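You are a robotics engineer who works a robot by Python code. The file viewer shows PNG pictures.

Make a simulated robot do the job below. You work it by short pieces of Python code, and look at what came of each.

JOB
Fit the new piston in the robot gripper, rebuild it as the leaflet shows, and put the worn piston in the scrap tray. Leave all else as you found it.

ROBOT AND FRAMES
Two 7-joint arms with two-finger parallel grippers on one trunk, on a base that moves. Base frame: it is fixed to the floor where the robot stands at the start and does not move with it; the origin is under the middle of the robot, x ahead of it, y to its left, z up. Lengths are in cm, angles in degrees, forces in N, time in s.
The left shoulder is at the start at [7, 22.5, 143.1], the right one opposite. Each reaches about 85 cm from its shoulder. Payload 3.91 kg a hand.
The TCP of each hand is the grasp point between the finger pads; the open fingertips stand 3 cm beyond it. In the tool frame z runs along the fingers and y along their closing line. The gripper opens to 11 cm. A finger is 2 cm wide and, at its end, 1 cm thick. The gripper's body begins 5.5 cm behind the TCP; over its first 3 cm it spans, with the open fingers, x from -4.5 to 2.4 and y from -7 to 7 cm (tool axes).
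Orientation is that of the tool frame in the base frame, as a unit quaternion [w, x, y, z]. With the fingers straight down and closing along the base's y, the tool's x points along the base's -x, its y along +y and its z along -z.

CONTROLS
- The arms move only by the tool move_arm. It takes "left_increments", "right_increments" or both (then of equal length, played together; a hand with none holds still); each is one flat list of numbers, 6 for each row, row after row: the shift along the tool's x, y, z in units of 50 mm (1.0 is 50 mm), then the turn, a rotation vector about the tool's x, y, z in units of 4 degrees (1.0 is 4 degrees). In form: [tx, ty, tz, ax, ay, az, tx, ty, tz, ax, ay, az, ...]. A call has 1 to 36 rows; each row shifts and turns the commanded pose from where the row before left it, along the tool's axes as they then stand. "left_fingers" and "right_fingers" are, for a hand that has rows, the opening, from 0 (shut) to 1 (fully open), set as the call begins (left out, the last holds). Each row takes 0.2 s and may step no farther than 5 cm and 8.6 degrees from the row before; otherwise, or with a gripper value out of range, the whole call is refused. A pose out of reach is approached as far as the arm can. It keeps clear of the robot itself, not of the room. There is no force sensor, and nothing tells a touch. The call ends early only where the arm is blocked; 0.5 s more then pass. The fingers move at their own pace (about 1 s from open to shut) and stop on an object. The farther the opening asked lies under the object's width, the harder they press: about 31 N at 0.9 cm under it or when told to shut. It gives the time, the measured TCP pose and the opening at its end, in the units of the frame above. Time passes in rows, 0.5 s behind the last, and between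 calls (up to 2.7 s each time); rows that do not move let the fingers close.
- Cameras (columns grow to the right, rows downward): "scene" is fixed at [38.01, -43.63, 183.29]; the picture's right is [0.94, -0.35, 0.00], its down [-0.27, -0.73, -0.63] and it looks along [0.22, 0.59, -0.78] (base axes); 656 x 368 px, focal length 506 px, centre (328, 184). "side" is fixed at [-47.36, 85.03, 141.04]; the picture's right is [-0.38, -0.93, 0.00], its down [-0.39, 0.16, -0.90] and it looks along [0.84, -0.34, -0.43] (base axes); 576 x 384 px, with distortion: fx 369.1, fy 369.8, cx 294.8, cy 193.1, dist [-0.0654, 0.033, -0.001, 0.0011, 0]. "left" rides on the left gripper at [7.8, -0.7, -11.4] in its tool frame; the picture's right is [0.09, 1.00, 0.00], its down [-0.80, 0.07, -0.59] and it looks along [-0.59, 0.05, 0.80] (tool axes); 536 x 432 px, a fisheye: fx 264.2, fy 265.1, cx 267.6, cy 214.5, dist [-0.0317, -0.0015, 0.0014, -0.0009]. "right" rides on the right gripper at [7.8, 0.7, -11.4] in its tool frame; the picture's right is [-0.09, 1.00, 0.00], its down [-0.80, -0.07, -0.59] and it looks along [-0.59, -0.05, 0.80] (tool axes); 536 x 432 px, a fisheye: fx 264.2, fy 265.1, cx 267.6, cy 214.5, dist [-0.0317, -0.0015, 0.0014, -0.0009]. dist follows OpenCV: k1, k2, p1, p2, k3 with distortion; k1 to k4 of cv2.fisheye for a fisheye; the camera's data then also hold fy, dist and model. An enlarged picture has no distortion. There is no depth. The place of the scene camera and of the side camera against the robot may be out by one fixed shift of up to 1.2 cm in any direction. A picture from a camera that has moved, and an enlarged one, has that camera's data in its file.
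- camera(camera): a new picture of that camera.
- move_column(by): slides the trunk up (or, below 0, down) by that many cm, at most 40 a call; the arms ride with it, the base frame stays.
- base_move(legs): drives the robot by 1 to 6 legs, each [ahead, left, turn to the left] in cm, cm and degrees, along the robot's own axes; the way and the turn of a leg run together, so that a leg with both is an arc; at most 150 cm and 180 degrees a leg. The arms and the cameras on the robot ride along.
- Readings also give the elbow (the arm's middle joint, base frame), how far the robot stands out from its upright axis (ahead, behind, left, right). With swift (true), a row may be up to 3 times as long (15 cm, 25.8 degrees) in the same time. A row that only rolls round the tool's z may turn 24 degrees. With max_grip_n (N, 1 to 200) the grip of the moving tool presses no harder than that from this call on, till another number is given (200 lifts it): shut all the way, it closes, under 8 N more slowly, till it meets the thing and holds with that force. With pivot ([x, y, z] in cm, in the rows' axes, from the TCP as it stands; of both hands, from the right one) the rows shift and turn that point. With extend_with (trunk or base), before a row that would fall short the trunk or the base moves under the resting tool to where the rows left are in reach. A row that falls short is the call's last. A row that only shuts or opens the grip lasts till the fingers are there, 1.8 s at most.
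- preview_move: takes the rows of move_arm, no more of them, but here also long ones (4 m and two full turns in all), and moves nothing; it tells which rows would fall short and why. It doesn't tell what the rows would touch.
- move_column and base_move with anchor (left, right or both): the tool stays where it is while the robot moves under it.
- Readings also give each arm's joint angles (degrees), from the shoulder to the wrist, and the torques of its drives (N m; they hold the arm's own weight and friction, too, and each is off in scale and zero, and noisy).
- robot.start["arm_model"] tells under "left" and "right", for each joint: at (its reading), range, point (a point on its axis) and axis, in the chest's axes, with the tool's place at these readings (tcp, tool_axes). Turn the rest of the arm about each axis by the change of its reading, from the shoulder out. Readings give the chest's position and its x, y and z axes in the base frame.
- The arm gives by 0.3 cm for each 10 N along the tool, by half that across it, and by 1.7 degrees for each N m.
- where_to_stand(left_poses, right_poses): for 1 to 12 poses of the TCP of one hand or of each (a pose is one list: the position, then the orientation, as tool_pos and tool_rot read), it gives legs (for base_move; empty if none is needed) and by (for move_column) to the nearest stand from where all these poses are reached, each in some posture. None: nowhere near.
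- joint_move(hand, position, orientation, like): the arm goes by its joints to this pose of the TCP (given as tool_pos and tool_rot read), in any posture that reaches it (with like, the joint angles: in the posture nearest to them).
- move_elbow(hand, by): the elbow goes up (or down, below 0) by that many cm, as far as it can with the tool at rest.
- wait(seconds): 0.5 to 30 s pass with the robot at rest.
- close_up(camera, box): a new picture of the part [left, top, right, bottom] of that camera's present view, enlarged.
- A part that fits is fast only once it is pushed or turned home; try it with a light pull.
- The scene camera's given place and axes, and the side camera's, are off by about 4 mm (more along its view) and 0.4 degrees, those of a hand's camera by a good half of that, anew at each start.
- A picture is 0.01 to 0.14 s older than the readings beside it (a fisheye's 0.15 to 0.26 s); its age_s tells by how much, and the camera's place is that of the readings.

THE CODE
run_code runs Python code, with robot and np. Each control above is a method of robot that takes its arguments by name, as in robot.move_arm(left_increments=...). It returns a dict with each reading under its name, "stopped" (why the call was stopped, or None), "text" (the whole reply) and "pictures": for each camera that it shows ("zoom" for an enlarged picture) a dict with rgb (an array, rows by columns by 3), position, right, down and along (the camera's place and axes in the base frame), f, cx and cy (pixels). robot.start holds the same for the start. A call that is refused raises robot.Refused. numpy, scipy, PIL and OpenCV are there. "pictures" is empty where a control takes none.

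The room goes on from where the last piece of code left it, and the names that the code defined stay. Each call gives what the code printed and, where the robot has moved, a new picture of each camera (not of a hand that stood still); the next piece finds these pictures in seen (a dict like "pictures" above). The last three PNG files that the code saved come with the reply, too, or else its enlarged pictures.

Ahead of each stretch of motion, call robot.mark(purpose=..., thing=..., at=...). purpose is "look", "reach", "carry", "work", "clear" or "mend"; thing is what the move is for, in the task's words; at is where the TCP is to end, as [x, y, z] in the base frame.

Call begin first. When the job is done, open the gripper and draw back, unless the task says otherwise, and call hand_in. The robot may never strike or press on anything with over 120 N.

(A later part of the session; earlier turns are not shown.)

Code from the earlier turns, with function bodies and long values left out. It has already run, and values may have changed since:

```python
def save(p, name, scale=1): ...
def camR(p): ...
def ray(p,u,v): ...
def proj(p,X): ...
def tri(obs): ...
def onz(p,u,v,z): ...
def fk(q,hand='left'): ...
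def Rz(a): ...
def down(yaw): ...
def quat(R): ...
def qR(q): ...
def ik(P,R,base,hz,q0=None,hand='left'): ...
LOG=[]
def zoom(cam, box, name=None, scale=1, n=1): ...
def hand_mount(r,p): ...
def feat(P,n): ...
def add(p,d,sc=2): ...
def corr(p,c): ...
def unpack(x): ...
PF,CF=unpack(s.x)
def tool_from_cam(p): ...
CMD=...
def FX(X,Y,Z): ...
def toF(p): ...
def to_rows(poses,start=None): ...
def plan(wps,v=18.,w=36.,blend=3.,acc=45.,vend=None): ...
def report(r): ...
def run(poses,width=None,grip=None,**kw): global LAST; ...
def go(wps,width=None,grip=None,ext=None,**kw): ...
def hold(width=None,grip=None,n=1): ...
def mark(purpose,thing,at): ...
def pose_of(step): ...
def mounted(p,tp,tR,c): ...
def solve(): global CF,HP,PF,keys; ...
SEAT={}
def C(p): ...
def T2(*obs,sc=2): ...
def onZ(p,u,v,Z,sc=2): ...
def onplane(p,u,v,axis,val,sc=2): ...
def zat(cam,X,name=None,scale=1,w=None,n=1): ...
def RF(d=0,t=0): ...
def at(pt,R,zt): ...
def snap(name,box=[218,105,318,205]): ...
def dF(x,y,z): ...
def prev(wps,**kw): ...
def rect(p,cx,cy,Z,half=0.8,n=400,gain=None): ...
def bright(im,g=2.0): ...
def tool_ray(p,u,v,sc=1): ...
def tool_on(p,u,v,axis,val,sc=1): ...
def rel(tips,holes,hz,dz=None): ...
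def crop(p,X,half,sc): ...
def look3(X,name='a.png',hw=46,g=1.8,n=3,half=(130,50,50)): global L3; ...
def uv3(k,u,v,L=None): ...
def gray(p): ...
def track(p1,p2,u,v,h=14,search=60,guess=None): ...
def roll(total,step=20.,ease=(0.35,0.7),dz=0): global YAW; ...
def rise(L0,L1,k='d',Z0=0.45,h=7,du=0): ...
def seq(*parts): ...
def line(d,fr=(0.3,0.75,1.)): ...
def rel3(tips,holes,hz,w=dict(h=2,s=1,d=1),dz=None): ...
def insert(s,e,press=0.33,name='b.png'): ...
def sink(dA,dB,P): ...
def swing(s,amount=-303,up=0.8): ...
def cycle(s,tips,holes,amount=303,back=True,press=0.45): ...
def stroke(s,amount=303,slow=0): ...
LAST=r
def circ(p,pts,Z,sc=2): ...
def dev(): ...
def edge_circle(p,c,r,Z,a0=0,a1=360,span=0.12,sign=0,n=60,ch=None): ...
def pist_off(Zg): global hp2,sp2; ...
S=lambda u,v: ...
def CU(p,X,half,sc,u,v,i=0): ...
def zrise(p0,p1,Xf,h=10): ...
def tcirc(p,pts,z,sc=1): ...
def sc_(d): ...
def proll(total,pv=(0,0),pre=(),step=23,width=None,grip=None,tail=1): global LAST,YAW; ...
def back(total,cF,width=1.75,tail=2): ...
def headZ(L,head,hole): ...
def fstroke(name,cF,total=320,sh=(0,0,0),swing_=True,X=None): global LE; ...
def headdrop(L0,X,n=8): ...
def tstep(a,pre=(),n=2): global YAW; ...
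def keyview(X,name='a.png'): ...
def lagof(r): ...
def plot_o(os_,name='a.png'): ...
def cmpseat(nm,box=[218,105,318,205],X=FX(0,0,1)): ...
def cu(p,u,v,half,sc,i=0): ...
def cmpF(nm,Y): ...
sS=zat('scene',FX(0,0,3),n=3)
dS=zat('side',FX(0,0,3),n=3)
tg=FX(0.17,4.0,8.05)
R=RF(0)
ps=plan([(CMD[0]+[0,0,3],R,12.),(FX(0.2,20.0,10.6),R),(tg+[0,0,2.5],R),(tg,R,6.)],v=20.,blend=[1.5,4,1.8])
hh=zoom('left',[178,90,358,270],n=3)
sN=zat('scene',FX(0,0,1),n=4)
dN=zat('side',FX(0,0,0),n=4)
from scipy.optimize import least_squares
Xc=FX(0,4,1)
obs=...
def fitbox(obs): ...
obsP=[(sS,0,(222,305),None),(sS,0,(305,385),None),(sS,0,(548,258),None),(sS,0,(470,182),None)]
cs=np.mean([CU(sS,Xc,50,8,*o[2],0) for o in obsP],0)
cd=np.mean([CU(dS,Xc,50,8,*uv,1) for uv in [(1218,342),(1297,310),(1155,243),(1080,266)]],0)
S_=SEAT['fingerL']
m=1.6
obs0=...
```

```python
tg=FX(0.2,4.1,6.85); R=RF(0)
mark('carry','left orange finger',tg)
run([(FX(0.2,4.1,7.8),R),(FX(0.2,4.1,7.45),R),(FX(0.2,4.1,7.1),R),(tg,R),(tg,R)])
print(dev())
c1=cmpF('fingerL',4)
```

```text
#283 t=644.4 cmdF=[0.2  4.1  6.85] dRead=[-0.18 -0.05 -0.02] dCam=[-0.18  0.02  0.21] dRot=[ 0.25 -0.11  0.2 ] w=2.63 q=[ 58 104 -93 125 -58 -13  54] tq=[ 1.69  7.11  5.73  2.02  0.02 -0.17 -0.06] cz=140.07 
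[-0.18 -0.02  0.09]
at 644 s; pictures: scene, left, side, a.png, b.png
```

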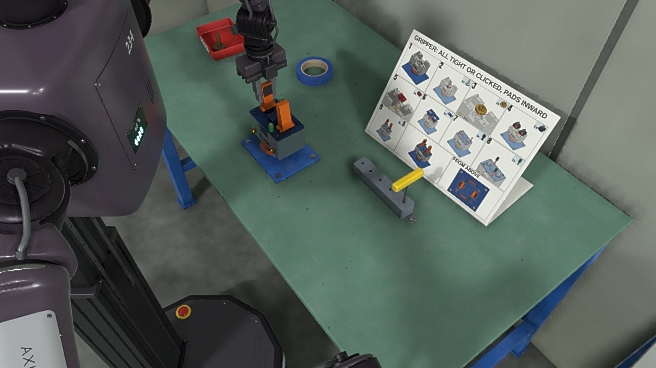

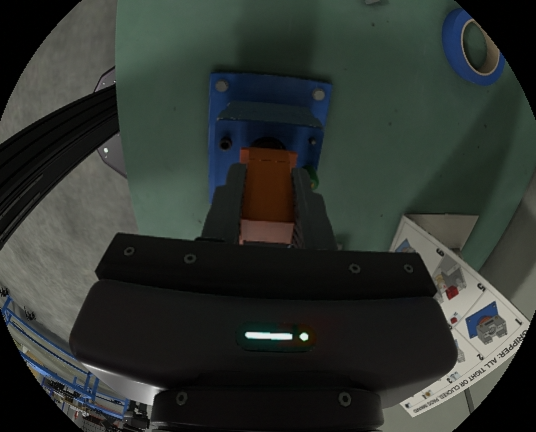

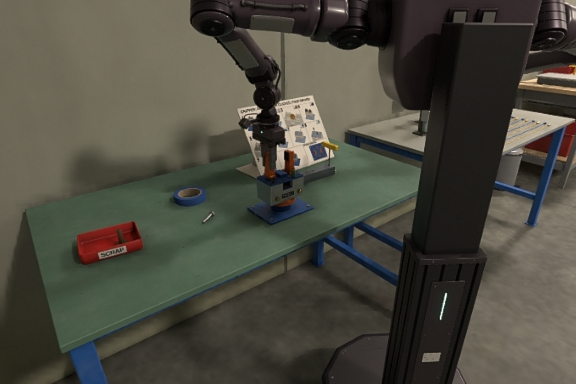

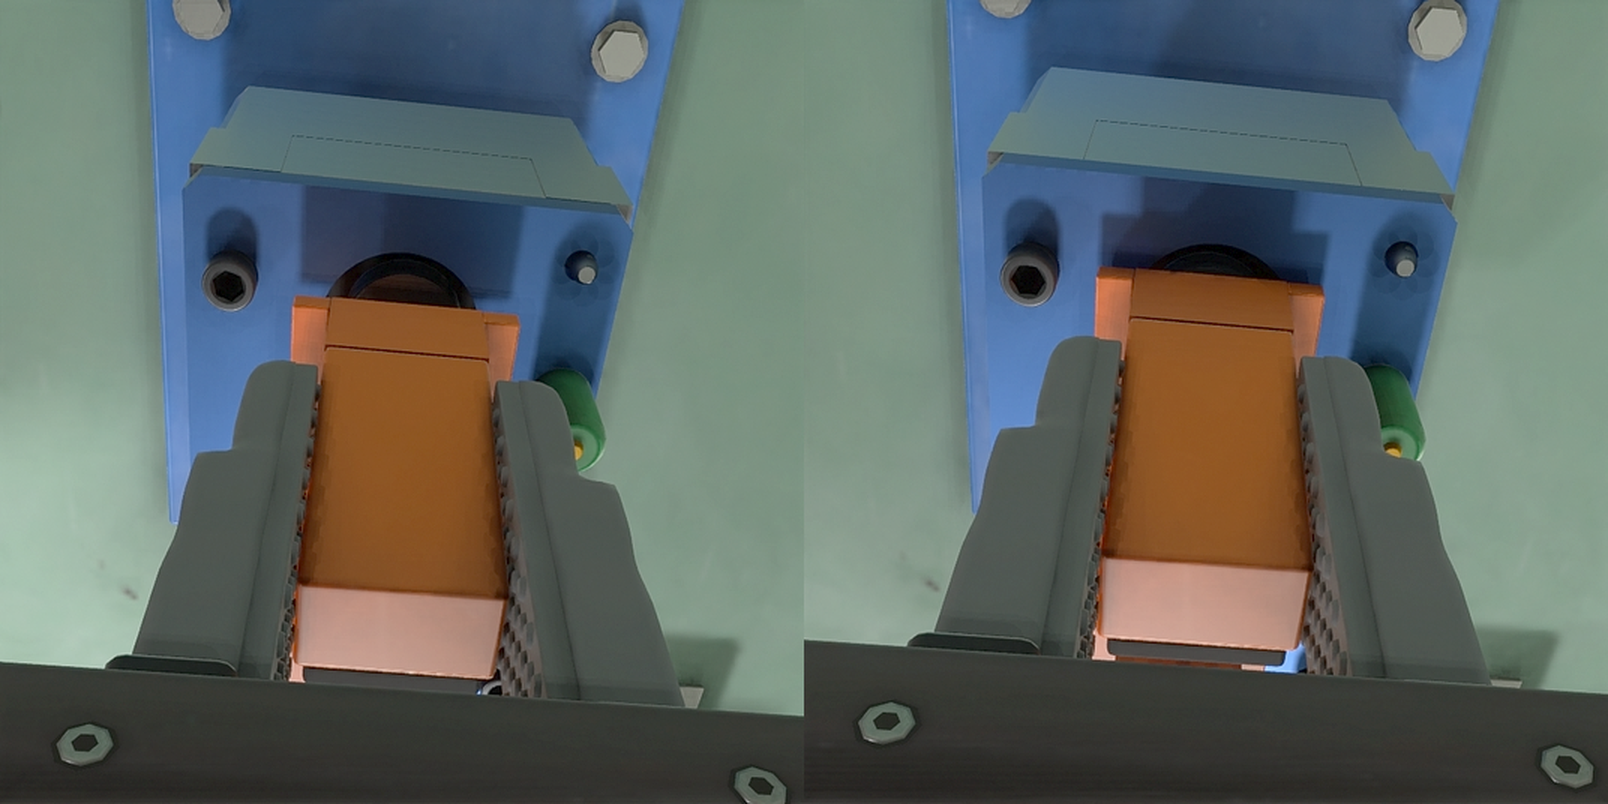

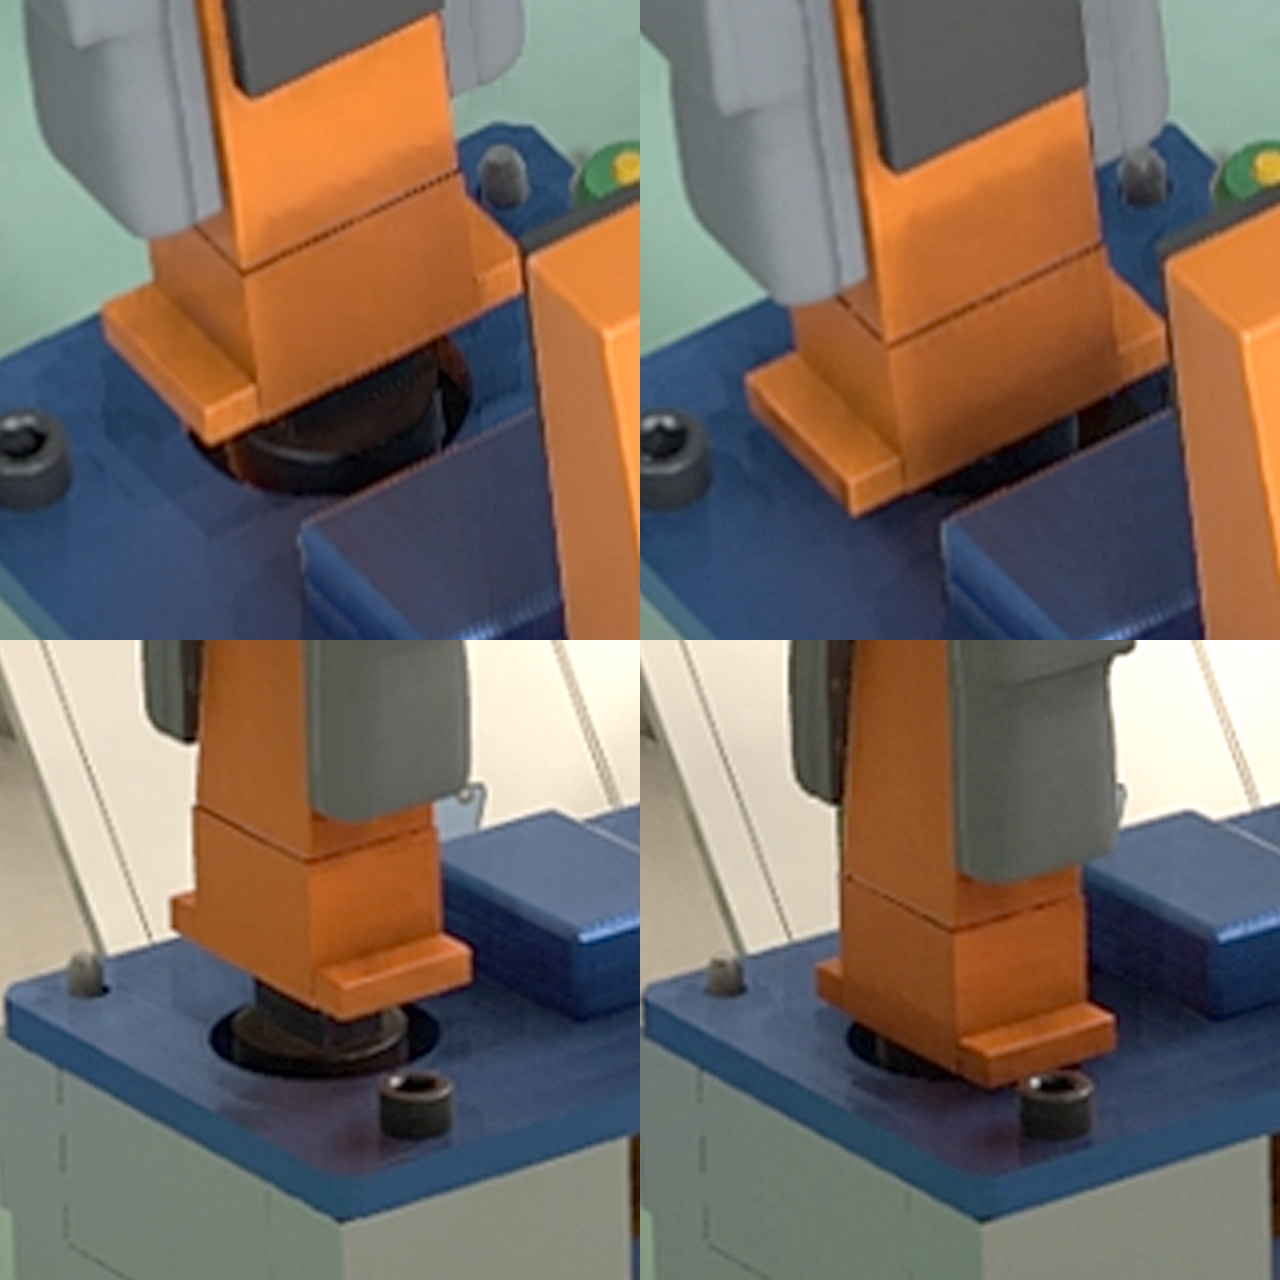

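```python
tg=FX(0.2,4.1,5.2); R=RF(0)
mark('work','left orange finger',FX(0.2,4.1,6.1))
run([(FX(0.2,4.1,z),R) for z in (6.55,6.2,5.85,5.5,5.2,5.2,5.2)])
print(dev())
c2=cmpF('fingerL',4)
for q,n in ((c2['d'],'d'),(c2['s'],'s')):
    pt=(-2,5.04,0.4) if n=='d' else (-2,2.96,0.4)
    print(n,zrise(SEAT['fingerL'][n],q,pt,h=9))
```

```text
#284 t=645.9 cmdF=[0.2 4.1 5.2] dRead=[-0.25 -0.1   0.82] dCam=[-0.15 -0.17  0.85] dRot=[ 0.44 -0.15  0.05] w=2.63 q=[ 58 102 -93 124 -56 -13  54] tq=[-2.17  3.42  0.37  2.5   0.72  0.38 -0.05] cz=139.99 
[-0.2  -0.14  0.84]
d (array([0.  , 0.05, 0.04]), 0.98)
s (array([ 0.09, -0.  ,  0.01]), 0.98)
at 646 s; pictures: scene, left, side, a.png, b.png
```

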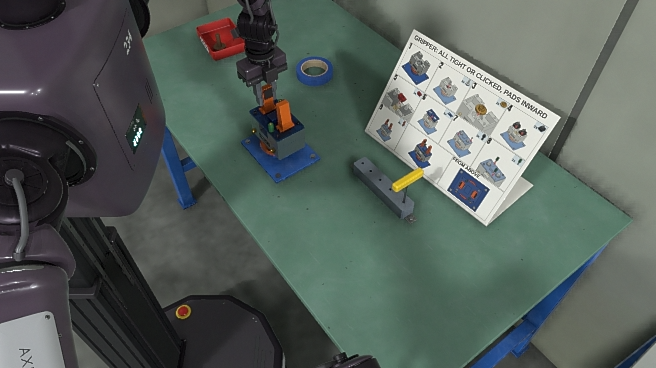

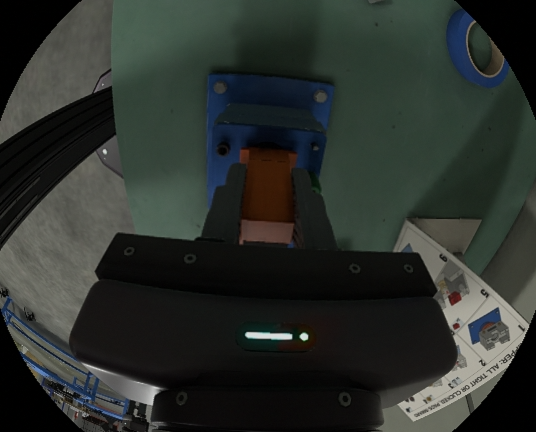

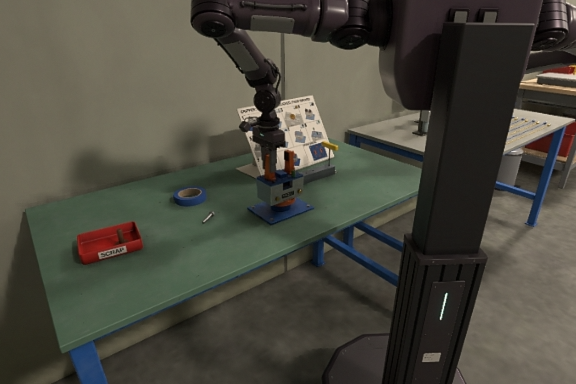

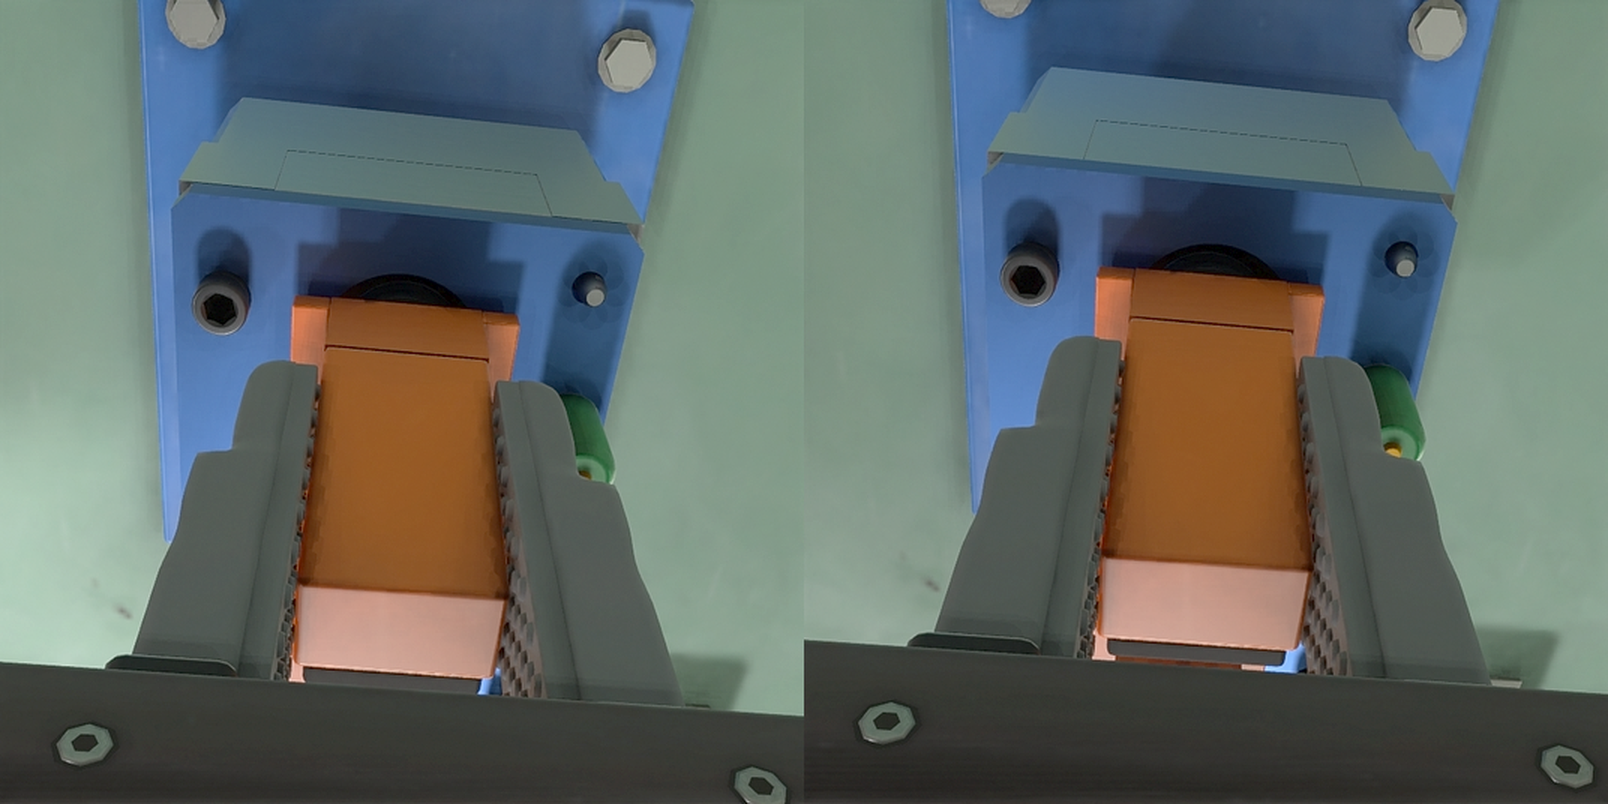

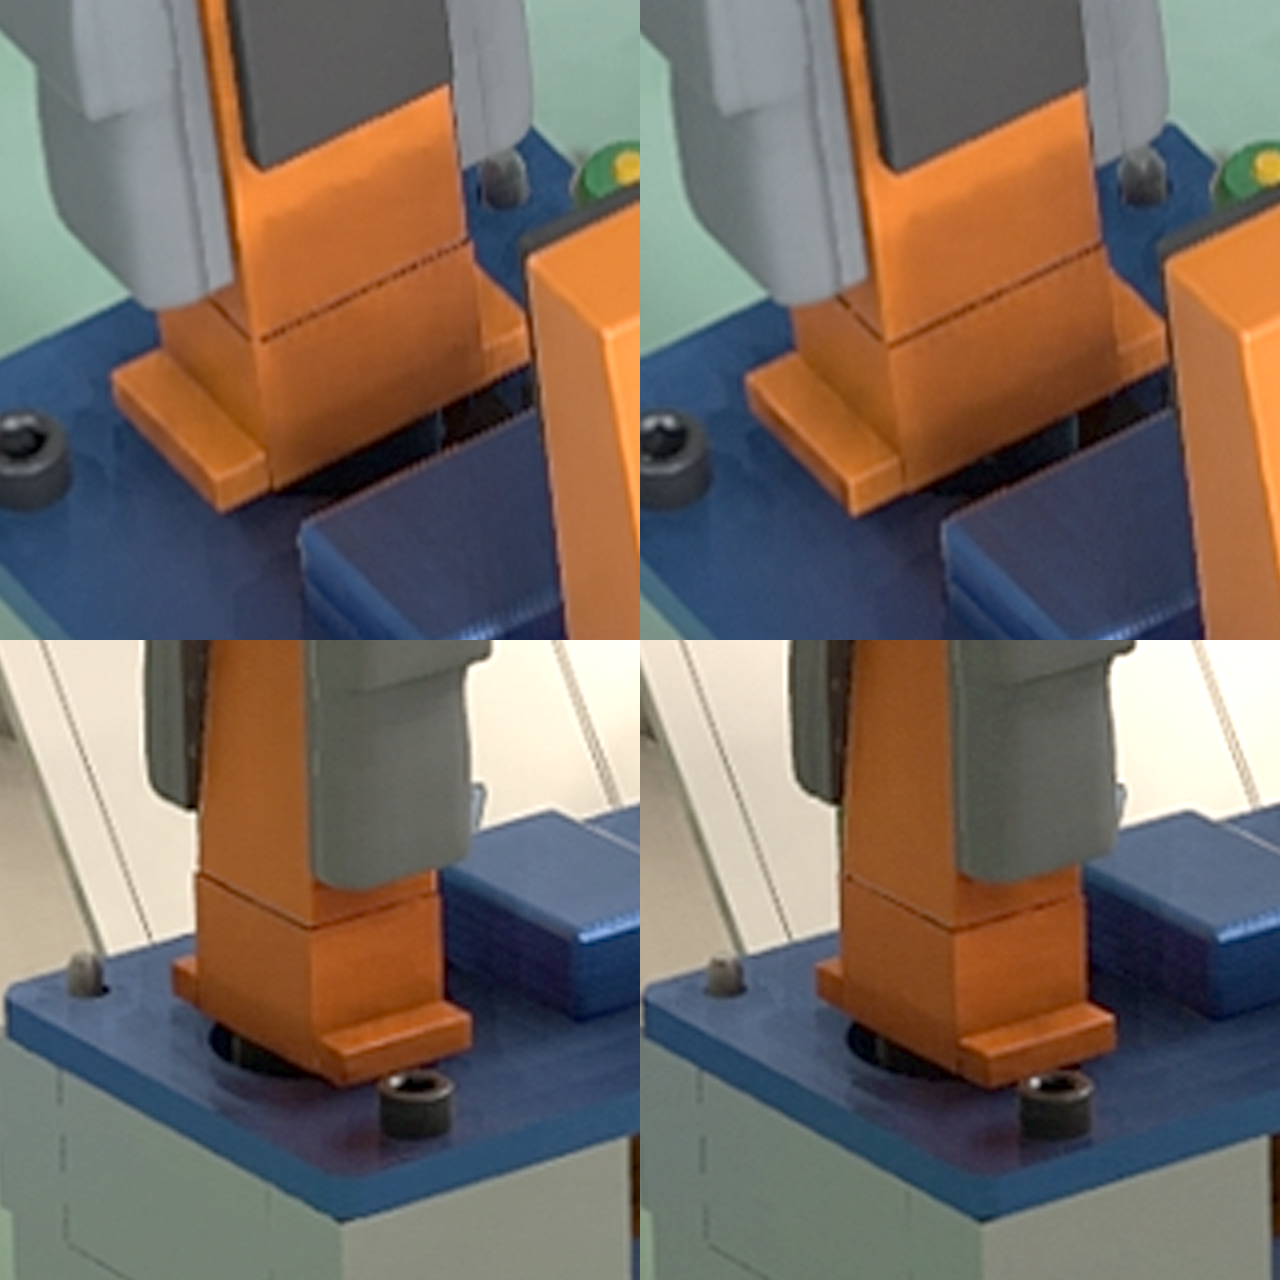

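```python
R=RF(0)
mark('work','left orange finger',FX(0.2,4.1,6.15))
run([(FX(0.2,4.1,z),R) for z in (5.55,5.85,6.05,6.15,6.15,6.15)])
print(dev())
c3=cmpF('fingerL',4)
for n,pt in (('d',(-2,5.04,0.4)),('s',(-2,2.96,0.4))):
    print(n,zrise(c2[n],c3[n],pt,h=9))
X=FX(0,4,0.3)
save(np.vstack([np.hstack([bright(crop(q['s'],X,45,7),2.4) for q in (c2,c3)]),np.hstack([bright(crop(q['d'],X,45,7),3.0) for q in (c2,c3)])]),'b.png')
```

```text
#285 t=647.2 cmdF=[0.2  4.1  6.15] dRead=[-0.36 -0.06 -0.16] dCam=[-0.2  -0.11  0.01] dRot=[ 0.26 -0.1   0.07] w=2.63 q=[ 57 103 -93 124 -56 -13  54] tq=[ 3.96  7.35  6.76  2.   -0.03 -0.07 -0.01] cz=140.06 
[-0.28 -0.09 -0.08]
d (array([ 0.  , -0.06,  0.03]), 0.98)
s (array([-0.01, -0.  ,  0.01]), 0.98)
at 647 s; pictures: scene, side, a.png, b.png
```

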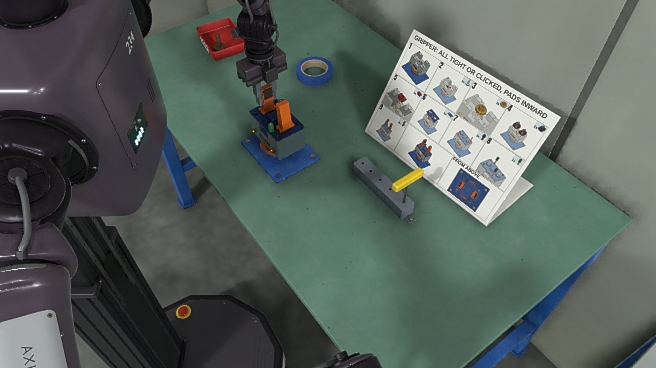

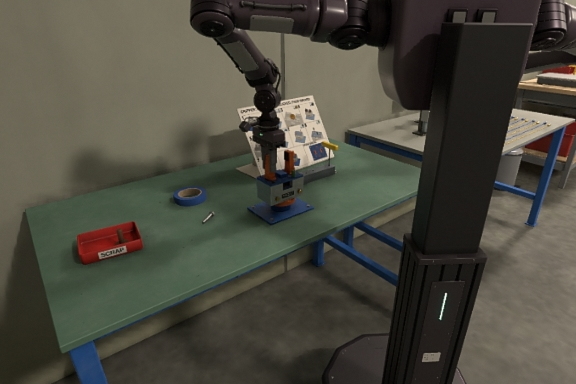

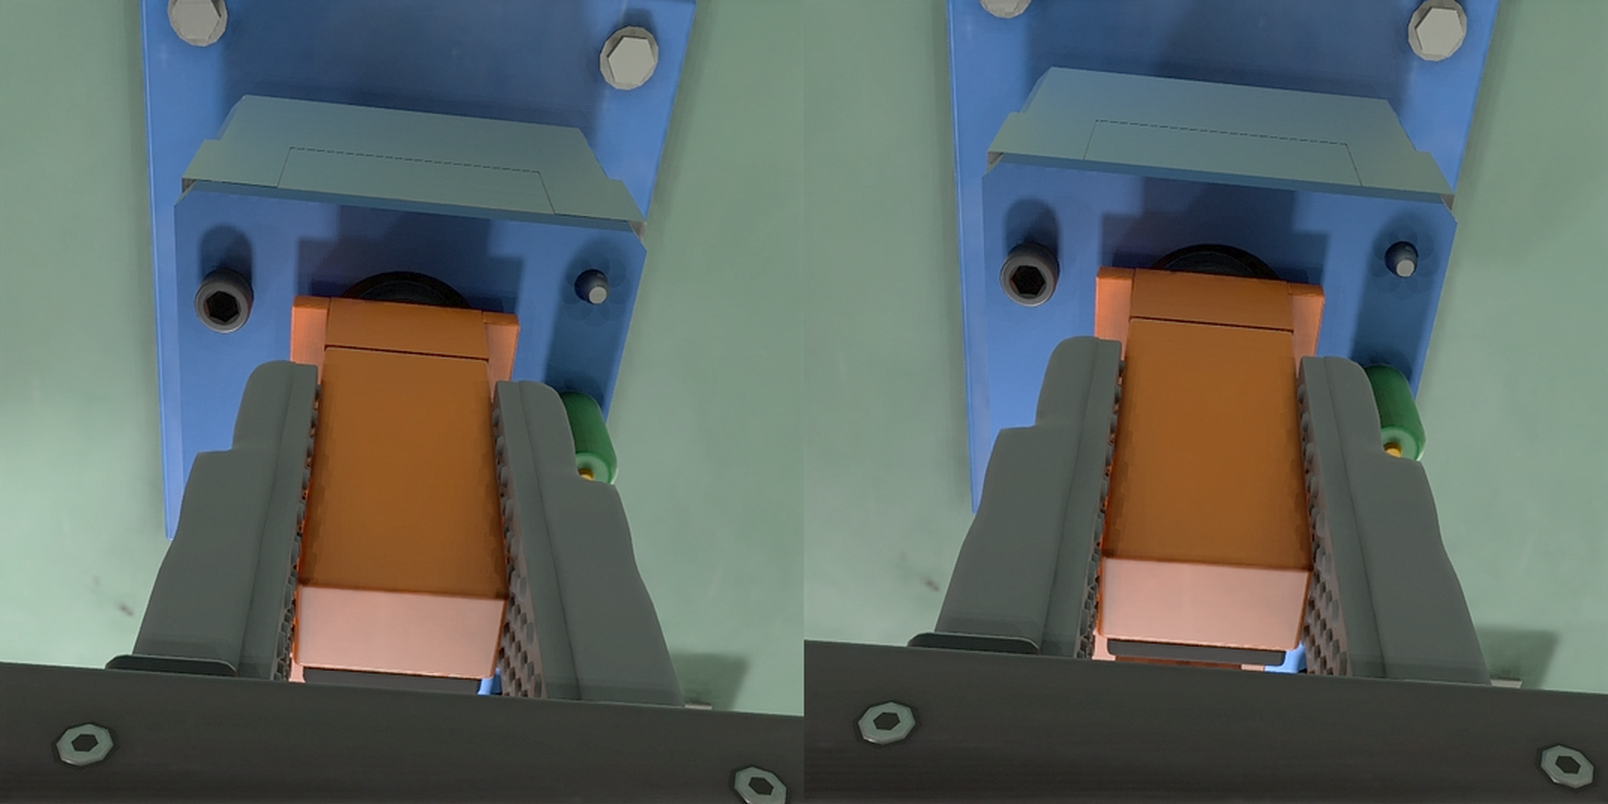

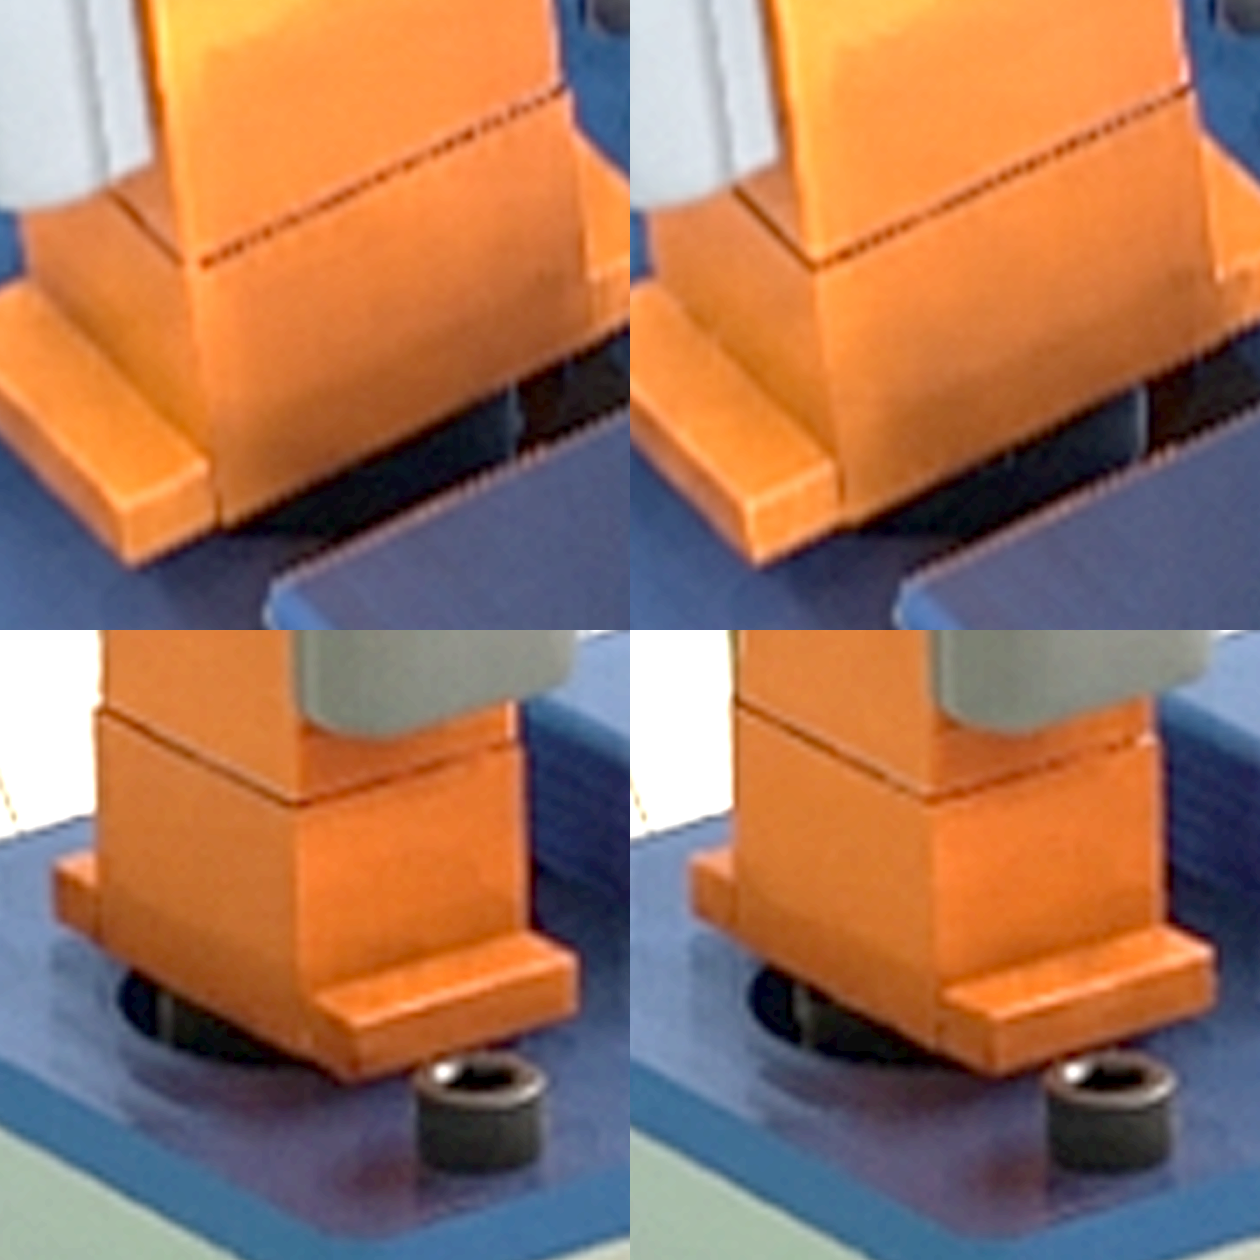

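```python
B=Rz(PF['yaw']).T
for i in range(len(LOG)-16,len(LOG)):
    L=LOG[i]
    try:
        print(i+1,np.round(toF(L['cmd'][0]),2),np.round(B@(np.array(L['r']['left_tool_pos'])-L['cmd'][0]),2),np.round(B@(L['pc']-L['cmd'][0]),2),L['r']['left_grip_width'],L['r']['left_joint torques'])
    except Exception as e: print(i,e)
```

```text
270 [-3.12 -2.18  7.16] [-0.18 -0.04  0.17] [0.04 0.01 0.13] 2.18 [1.15, 5.9, 5.18, 2.27, 0.32, 0.13, 0.06]
271 [ 0.05 15.   -1.45] [-0.22  0.08  0.18] [-0.33 -0.    0.16] 4.55 [-0.21, 8.08, 3.97, 1.11, -0.02, -0.2, 0.03]
272 [ 0.24 15.   -6.45] [-0.25  0.06  0.15] [-0.23  0.18  0.15] 4.55 [0.77, 9.38, 2.92, 0.95, 0.11, -0.18, -0.04]
273 [ 0.24 15.   -6.45] [-0.19  0.07  0.15] [-0.25  0.11  0.21] 2.63 [1.45, 8.6, 3.26, 1.18, 0.09, -0.13, -0.01]
274 [ 0.15 -4.05  8.05] [-0.34 -0.13  0.23] [-0.23 -0.08  0.18] 2.63 [5.29, 5.91, 6.44, 2.42, -0.02, -0.05, -0.02]
275 [ 0.17 -3.98  6.85] [-0.18 -0.05  0.13] [-0.17 -0.12  0.13] 2.63 [4.86, 5.41, 5.94, 2.28, 0.06, -0.17, -0.05]
276 [ 0.17 -3.98  5.2 ] [-0.22 -0.24  0.94] [-0.1  -0.11  0.9 ] 2.63 [1.39, 3.7, 2.05, 1.12, 0.92, -0.06, -0.04]
277 [ 0.17 -4.01  6.19] [-0.16 -0.19 -0.  ] [-0.14 -0.09  0.02] 2.63 [5.94, 6.71, 6.83, 3.18, 0.07, -0.16, -0.05]
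278 [ 0.17 -4.01  6.19] [-0.28 -0.04  0.13] [-0.14 -0.12 -0.  ] 4.54 [4.82, 6.16, 5.51, 2.76, 0.14, -0.16, -0.05]
279 [ 0.2 21.  -1.4] [-0.3  -0.02  0.11] [-0.24 -0.04 -0.02] 4.54 [-1.79, 7.98, 4.4, 0.34, -0.12, -0.21, 0.04]
280 [ 0.2 21.  -6.4] [-0.26  0.11  0.13] [-0.16  0.05  0.13] 4.54 [-0.64, 8.49, 2.88, -0.09, -0.08, -0.2, -0.04]
281 [ 0.2 21.  -6.4] [-0.28 -0.14  0.2 ] [-0.23 -0.25  0.13] 2.63 [0.27, 7.98, 2.96, -0.39, -0.08, 0.01, 0.07]
282 [0.17 4.   8.05] [-0.39 -0.02  0.28] [-0.14 -0.08  0.23] 2.63 [1.72, 7.07, 5.45, 1.87, 0.0, -0.12, -0.04]
283 [0.2  4.1  6.85] [-0.18 -0.05 -0.02] [-0.18  0.02  0.21] 2.63 [1.69, 7.11, 5.73, 2.02, 0.02, -0.17, -0.06]
284 [0.2 4.1 5.2] [-0.25 -0.1   0.82] [-0.15 -0.17  0.85] 2.63 [-2.17, 3.42, 0.37, 2.5, 0.72, 0.38, -0.05]
285 [0.2  4.1  6.15] [-0.36 -0.06 -0.16] [-0.2  -0.11  0.01] 2.63 [3.96, 7.35, 6.76, 2.0, -0.03, -0.07, -0.01]
at 647 s; pictures: none, as the robot has not moved
```

```python
R=RF(0); tg=FX(-8,8,21)
mark('clear','left orange finger',tg)
hold(4.5,n=1)
ps=plan([(FX(0.2,4.1,14.5),R,14.),(tg,R)],v=18.,blend=2.5)
for p,_ in ps: print(np.round(toF(p),1),end=' ')
i=[j for j,(p,_) in enumerate(ps) if toF(p)[2]>11.0][0]
print(i,len(ps))
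run(ps+[ps[-1]]*2)
sE=zat('scene',FX(0,0,0),n=4); dE=zat('side',FX(0,0,-1),n=4)
save(bright(sE['rgb'],1.4),'a.png',2); save(bright(dE['rgb'],1.8),'b.png',2)
hE=zat('left',FX(0,0,1),w=150,n=3); save(bright(hE['rgb'],1.6),'c.png',2)
```

```text
#286 t=648.6 cmdF=[0.2  4.1  6.15] dRead=[-0.36  0.08  0.08] dCam=[-0.12 -0.01 -0.04] dRot=[0.31 0.02 0.06] w=4.51 q=[ 57 103 -93 124 -56 -13  54] tq=[ 1.97  7.28  4.95  1.89  0.09 -0.15 -0.06] cz=140.02 
[0.2 4.1 7. ] [0.2 4.1 9.3] [ 0.2  4.1 12. ] [-0.3  4.3 14.4] [-2.3  5.3 16.5] [-4.8  6.5 18.4] [-6.6  7.3 19.9] [-7.6  7.8 20.7] [-8.  8. 21.] 2 9
#287 t=650.7 cmdF=[-8.  8. 21.] dRead=[ 2.61 -1.4  -2.22] dCam=[ 2.8  -1.32 -2.23] dRot=[ 0.24 -0.14  0.15] w=4.51 q=[ 73 126 -82 144 -79   1  56] tq=[-2.72  4.26  5.16  0.5   0.05 -0.05 -0.09] cz=139.76
at 651 s; pictures: scene, left, side, a.png, b.png, c.png
```

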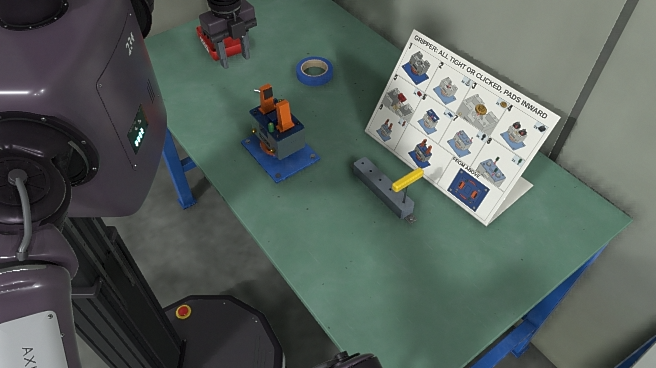

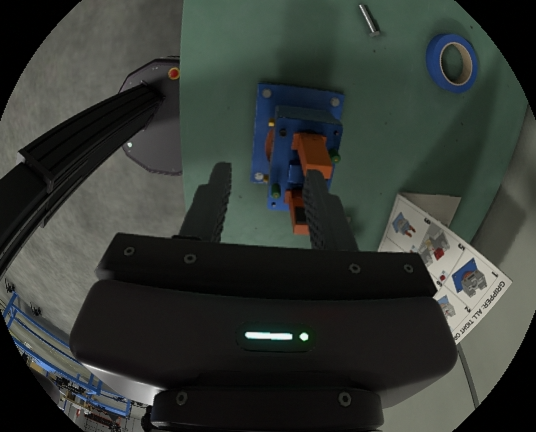

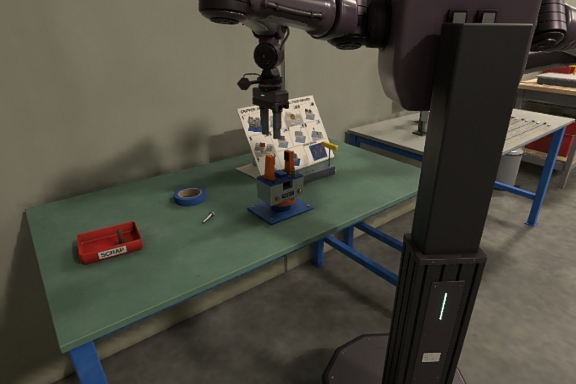

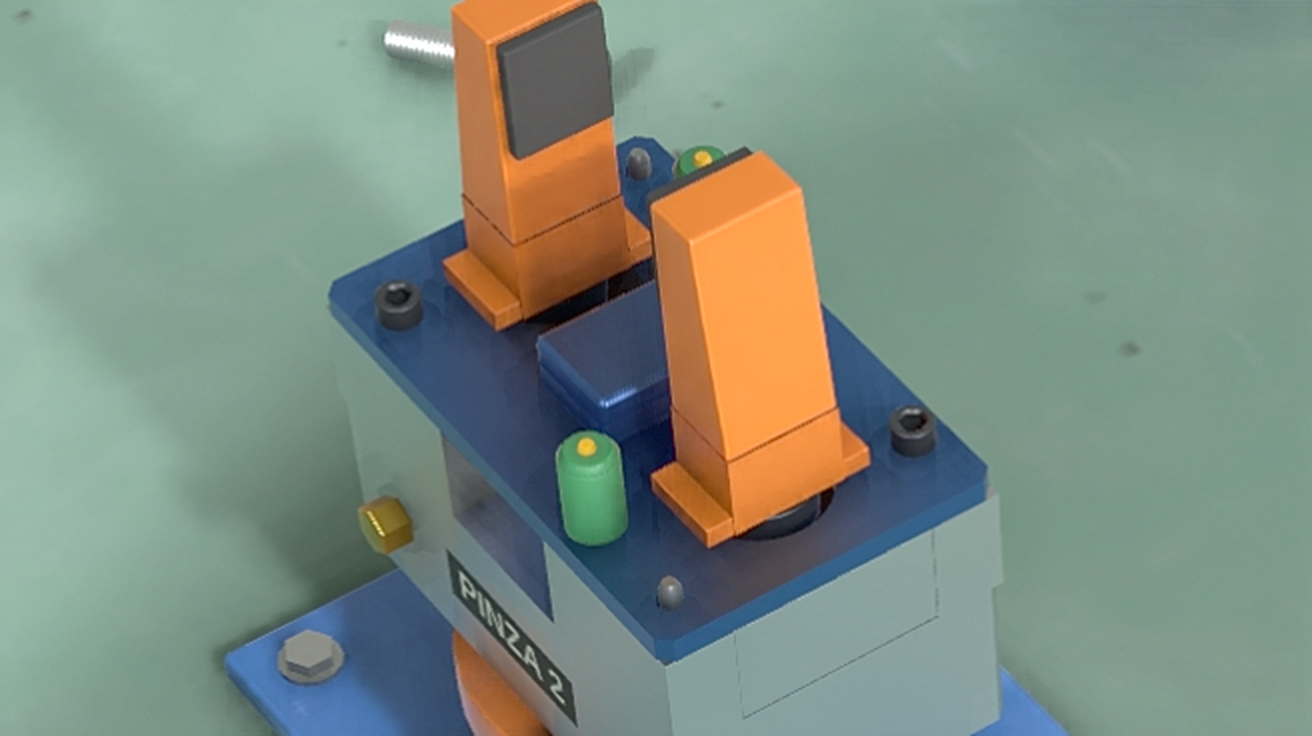

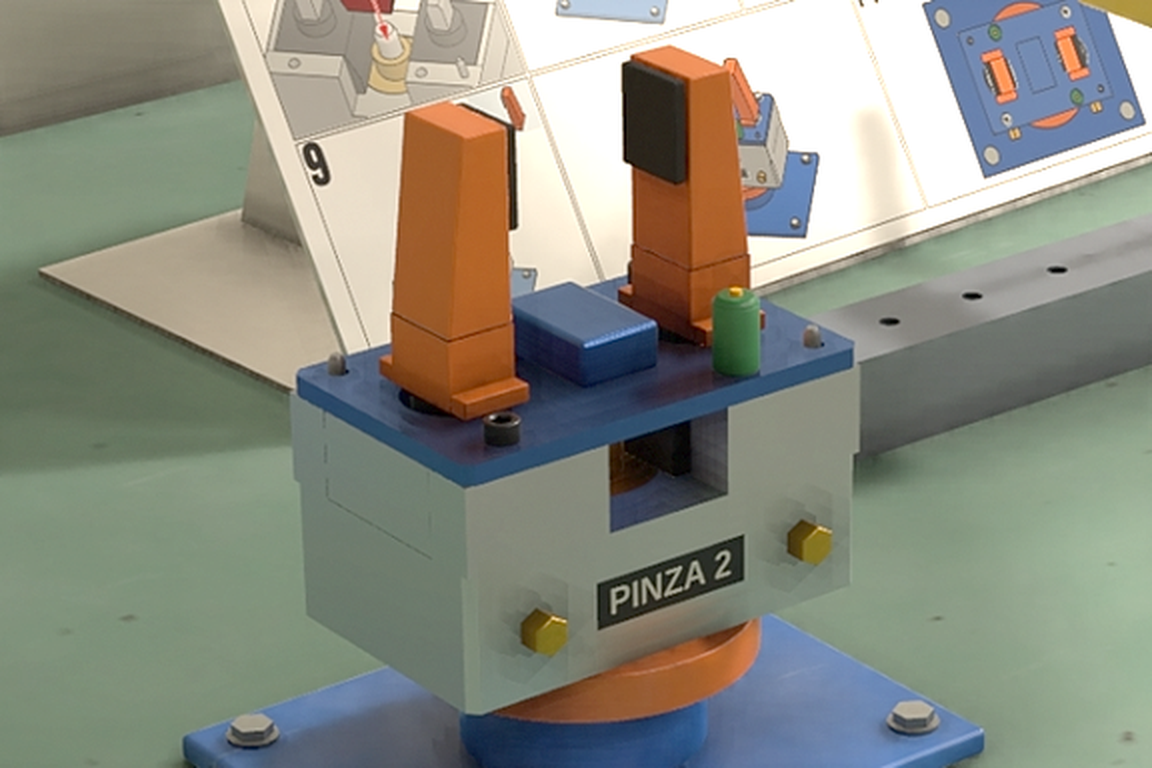

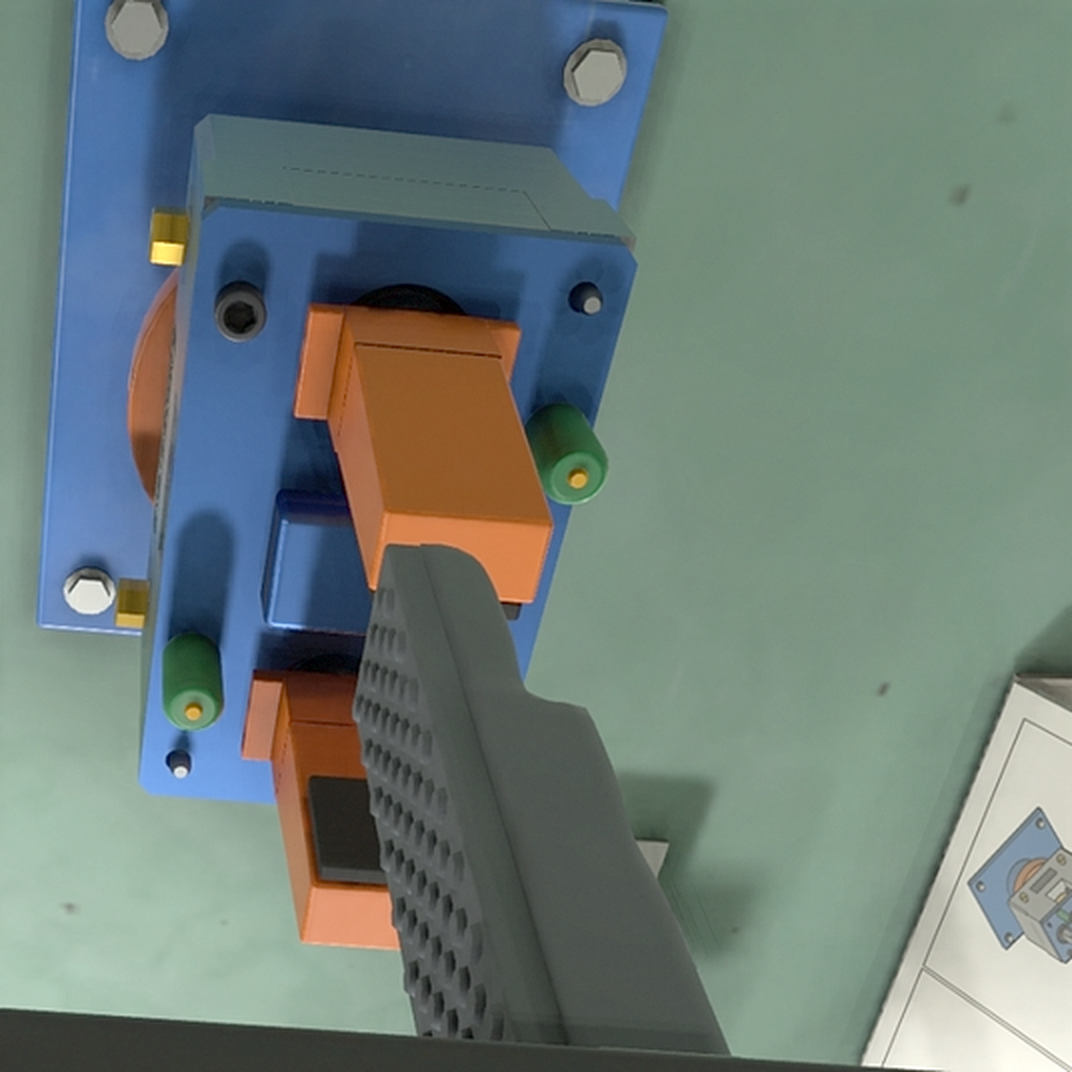

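```python
print(LAST['text'][:700])
sc0=robot.start['pictures']['scene']; sd0=robot.start['pictures']['side']
scN=robot.camera(camera='scene')['pictures']['scene']; sdN=robot.camera(camera='side')['pictures']['side']
save(np.vstack([sc0['rgb'],scN['rgb']]),'a.png',2)
save(np.vstack([sd0['rgb'],sdN['rgb']]),'b.png',2)
lf=zoom('scene',[350,20,590,235],n=3); save(lf,'c.png',2.2)
for n in ['s0','s1','s4','s7']:
    v=globals().get(n); print(n,type(v), (v.get('cam'),v.get('step'),v['f']) if isinstance(v,dict) and 'f' in v else '')
```

```text
t: 650.7
left_tool_pos: [50.38, 52.8, 112.85]
left_tool_rot: [-0.001, 0.596, 0.803, 0.002]
left_grip_width: 4.51
left_joint angles: [73.4, 126.1, -81.7, 144.1, -79.1, 1.3, 55.6]
left_joint torques: [-2.72, 4.26, 5.16, 0.5, 0.05, -0.05, -0.09]
left_elbow: [26.56, 68.38, 144.95]
left hand out of reach, approached as far as the arm can: row 7 (row 7: joint 4 at its end (1 is at the shoulder); short by 2.0 cm and 0.0 degrees)
right_tool_pos: [46.36, -27.87, 99.49]
right_tool_rot: [-0.001, 0.172, 0.985, 0.0]
right_grip_width: 11.01
right_joint angles: [60.2, 67.8, -78.8, 96.9, -74.7, -12.7, 116.2]
right_joint torques: [11.03, 6.13, 7.7, 0.78, 0.09, 0.0, 0.0]
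right_elbow: [19.11, -32.29, 133.34]
l
s0 <class 'dict'> ('side', 0, 2208.6)
s1 <class 'dict'> ('scene', 1, 3042.5)
s4 <class 'dict'> ('scene', 5, 3042.5)
s7 <class 'dict'> ('scene', 12, 3042.5)
at 651 s; pictures: a.png, b.png, c.png
```

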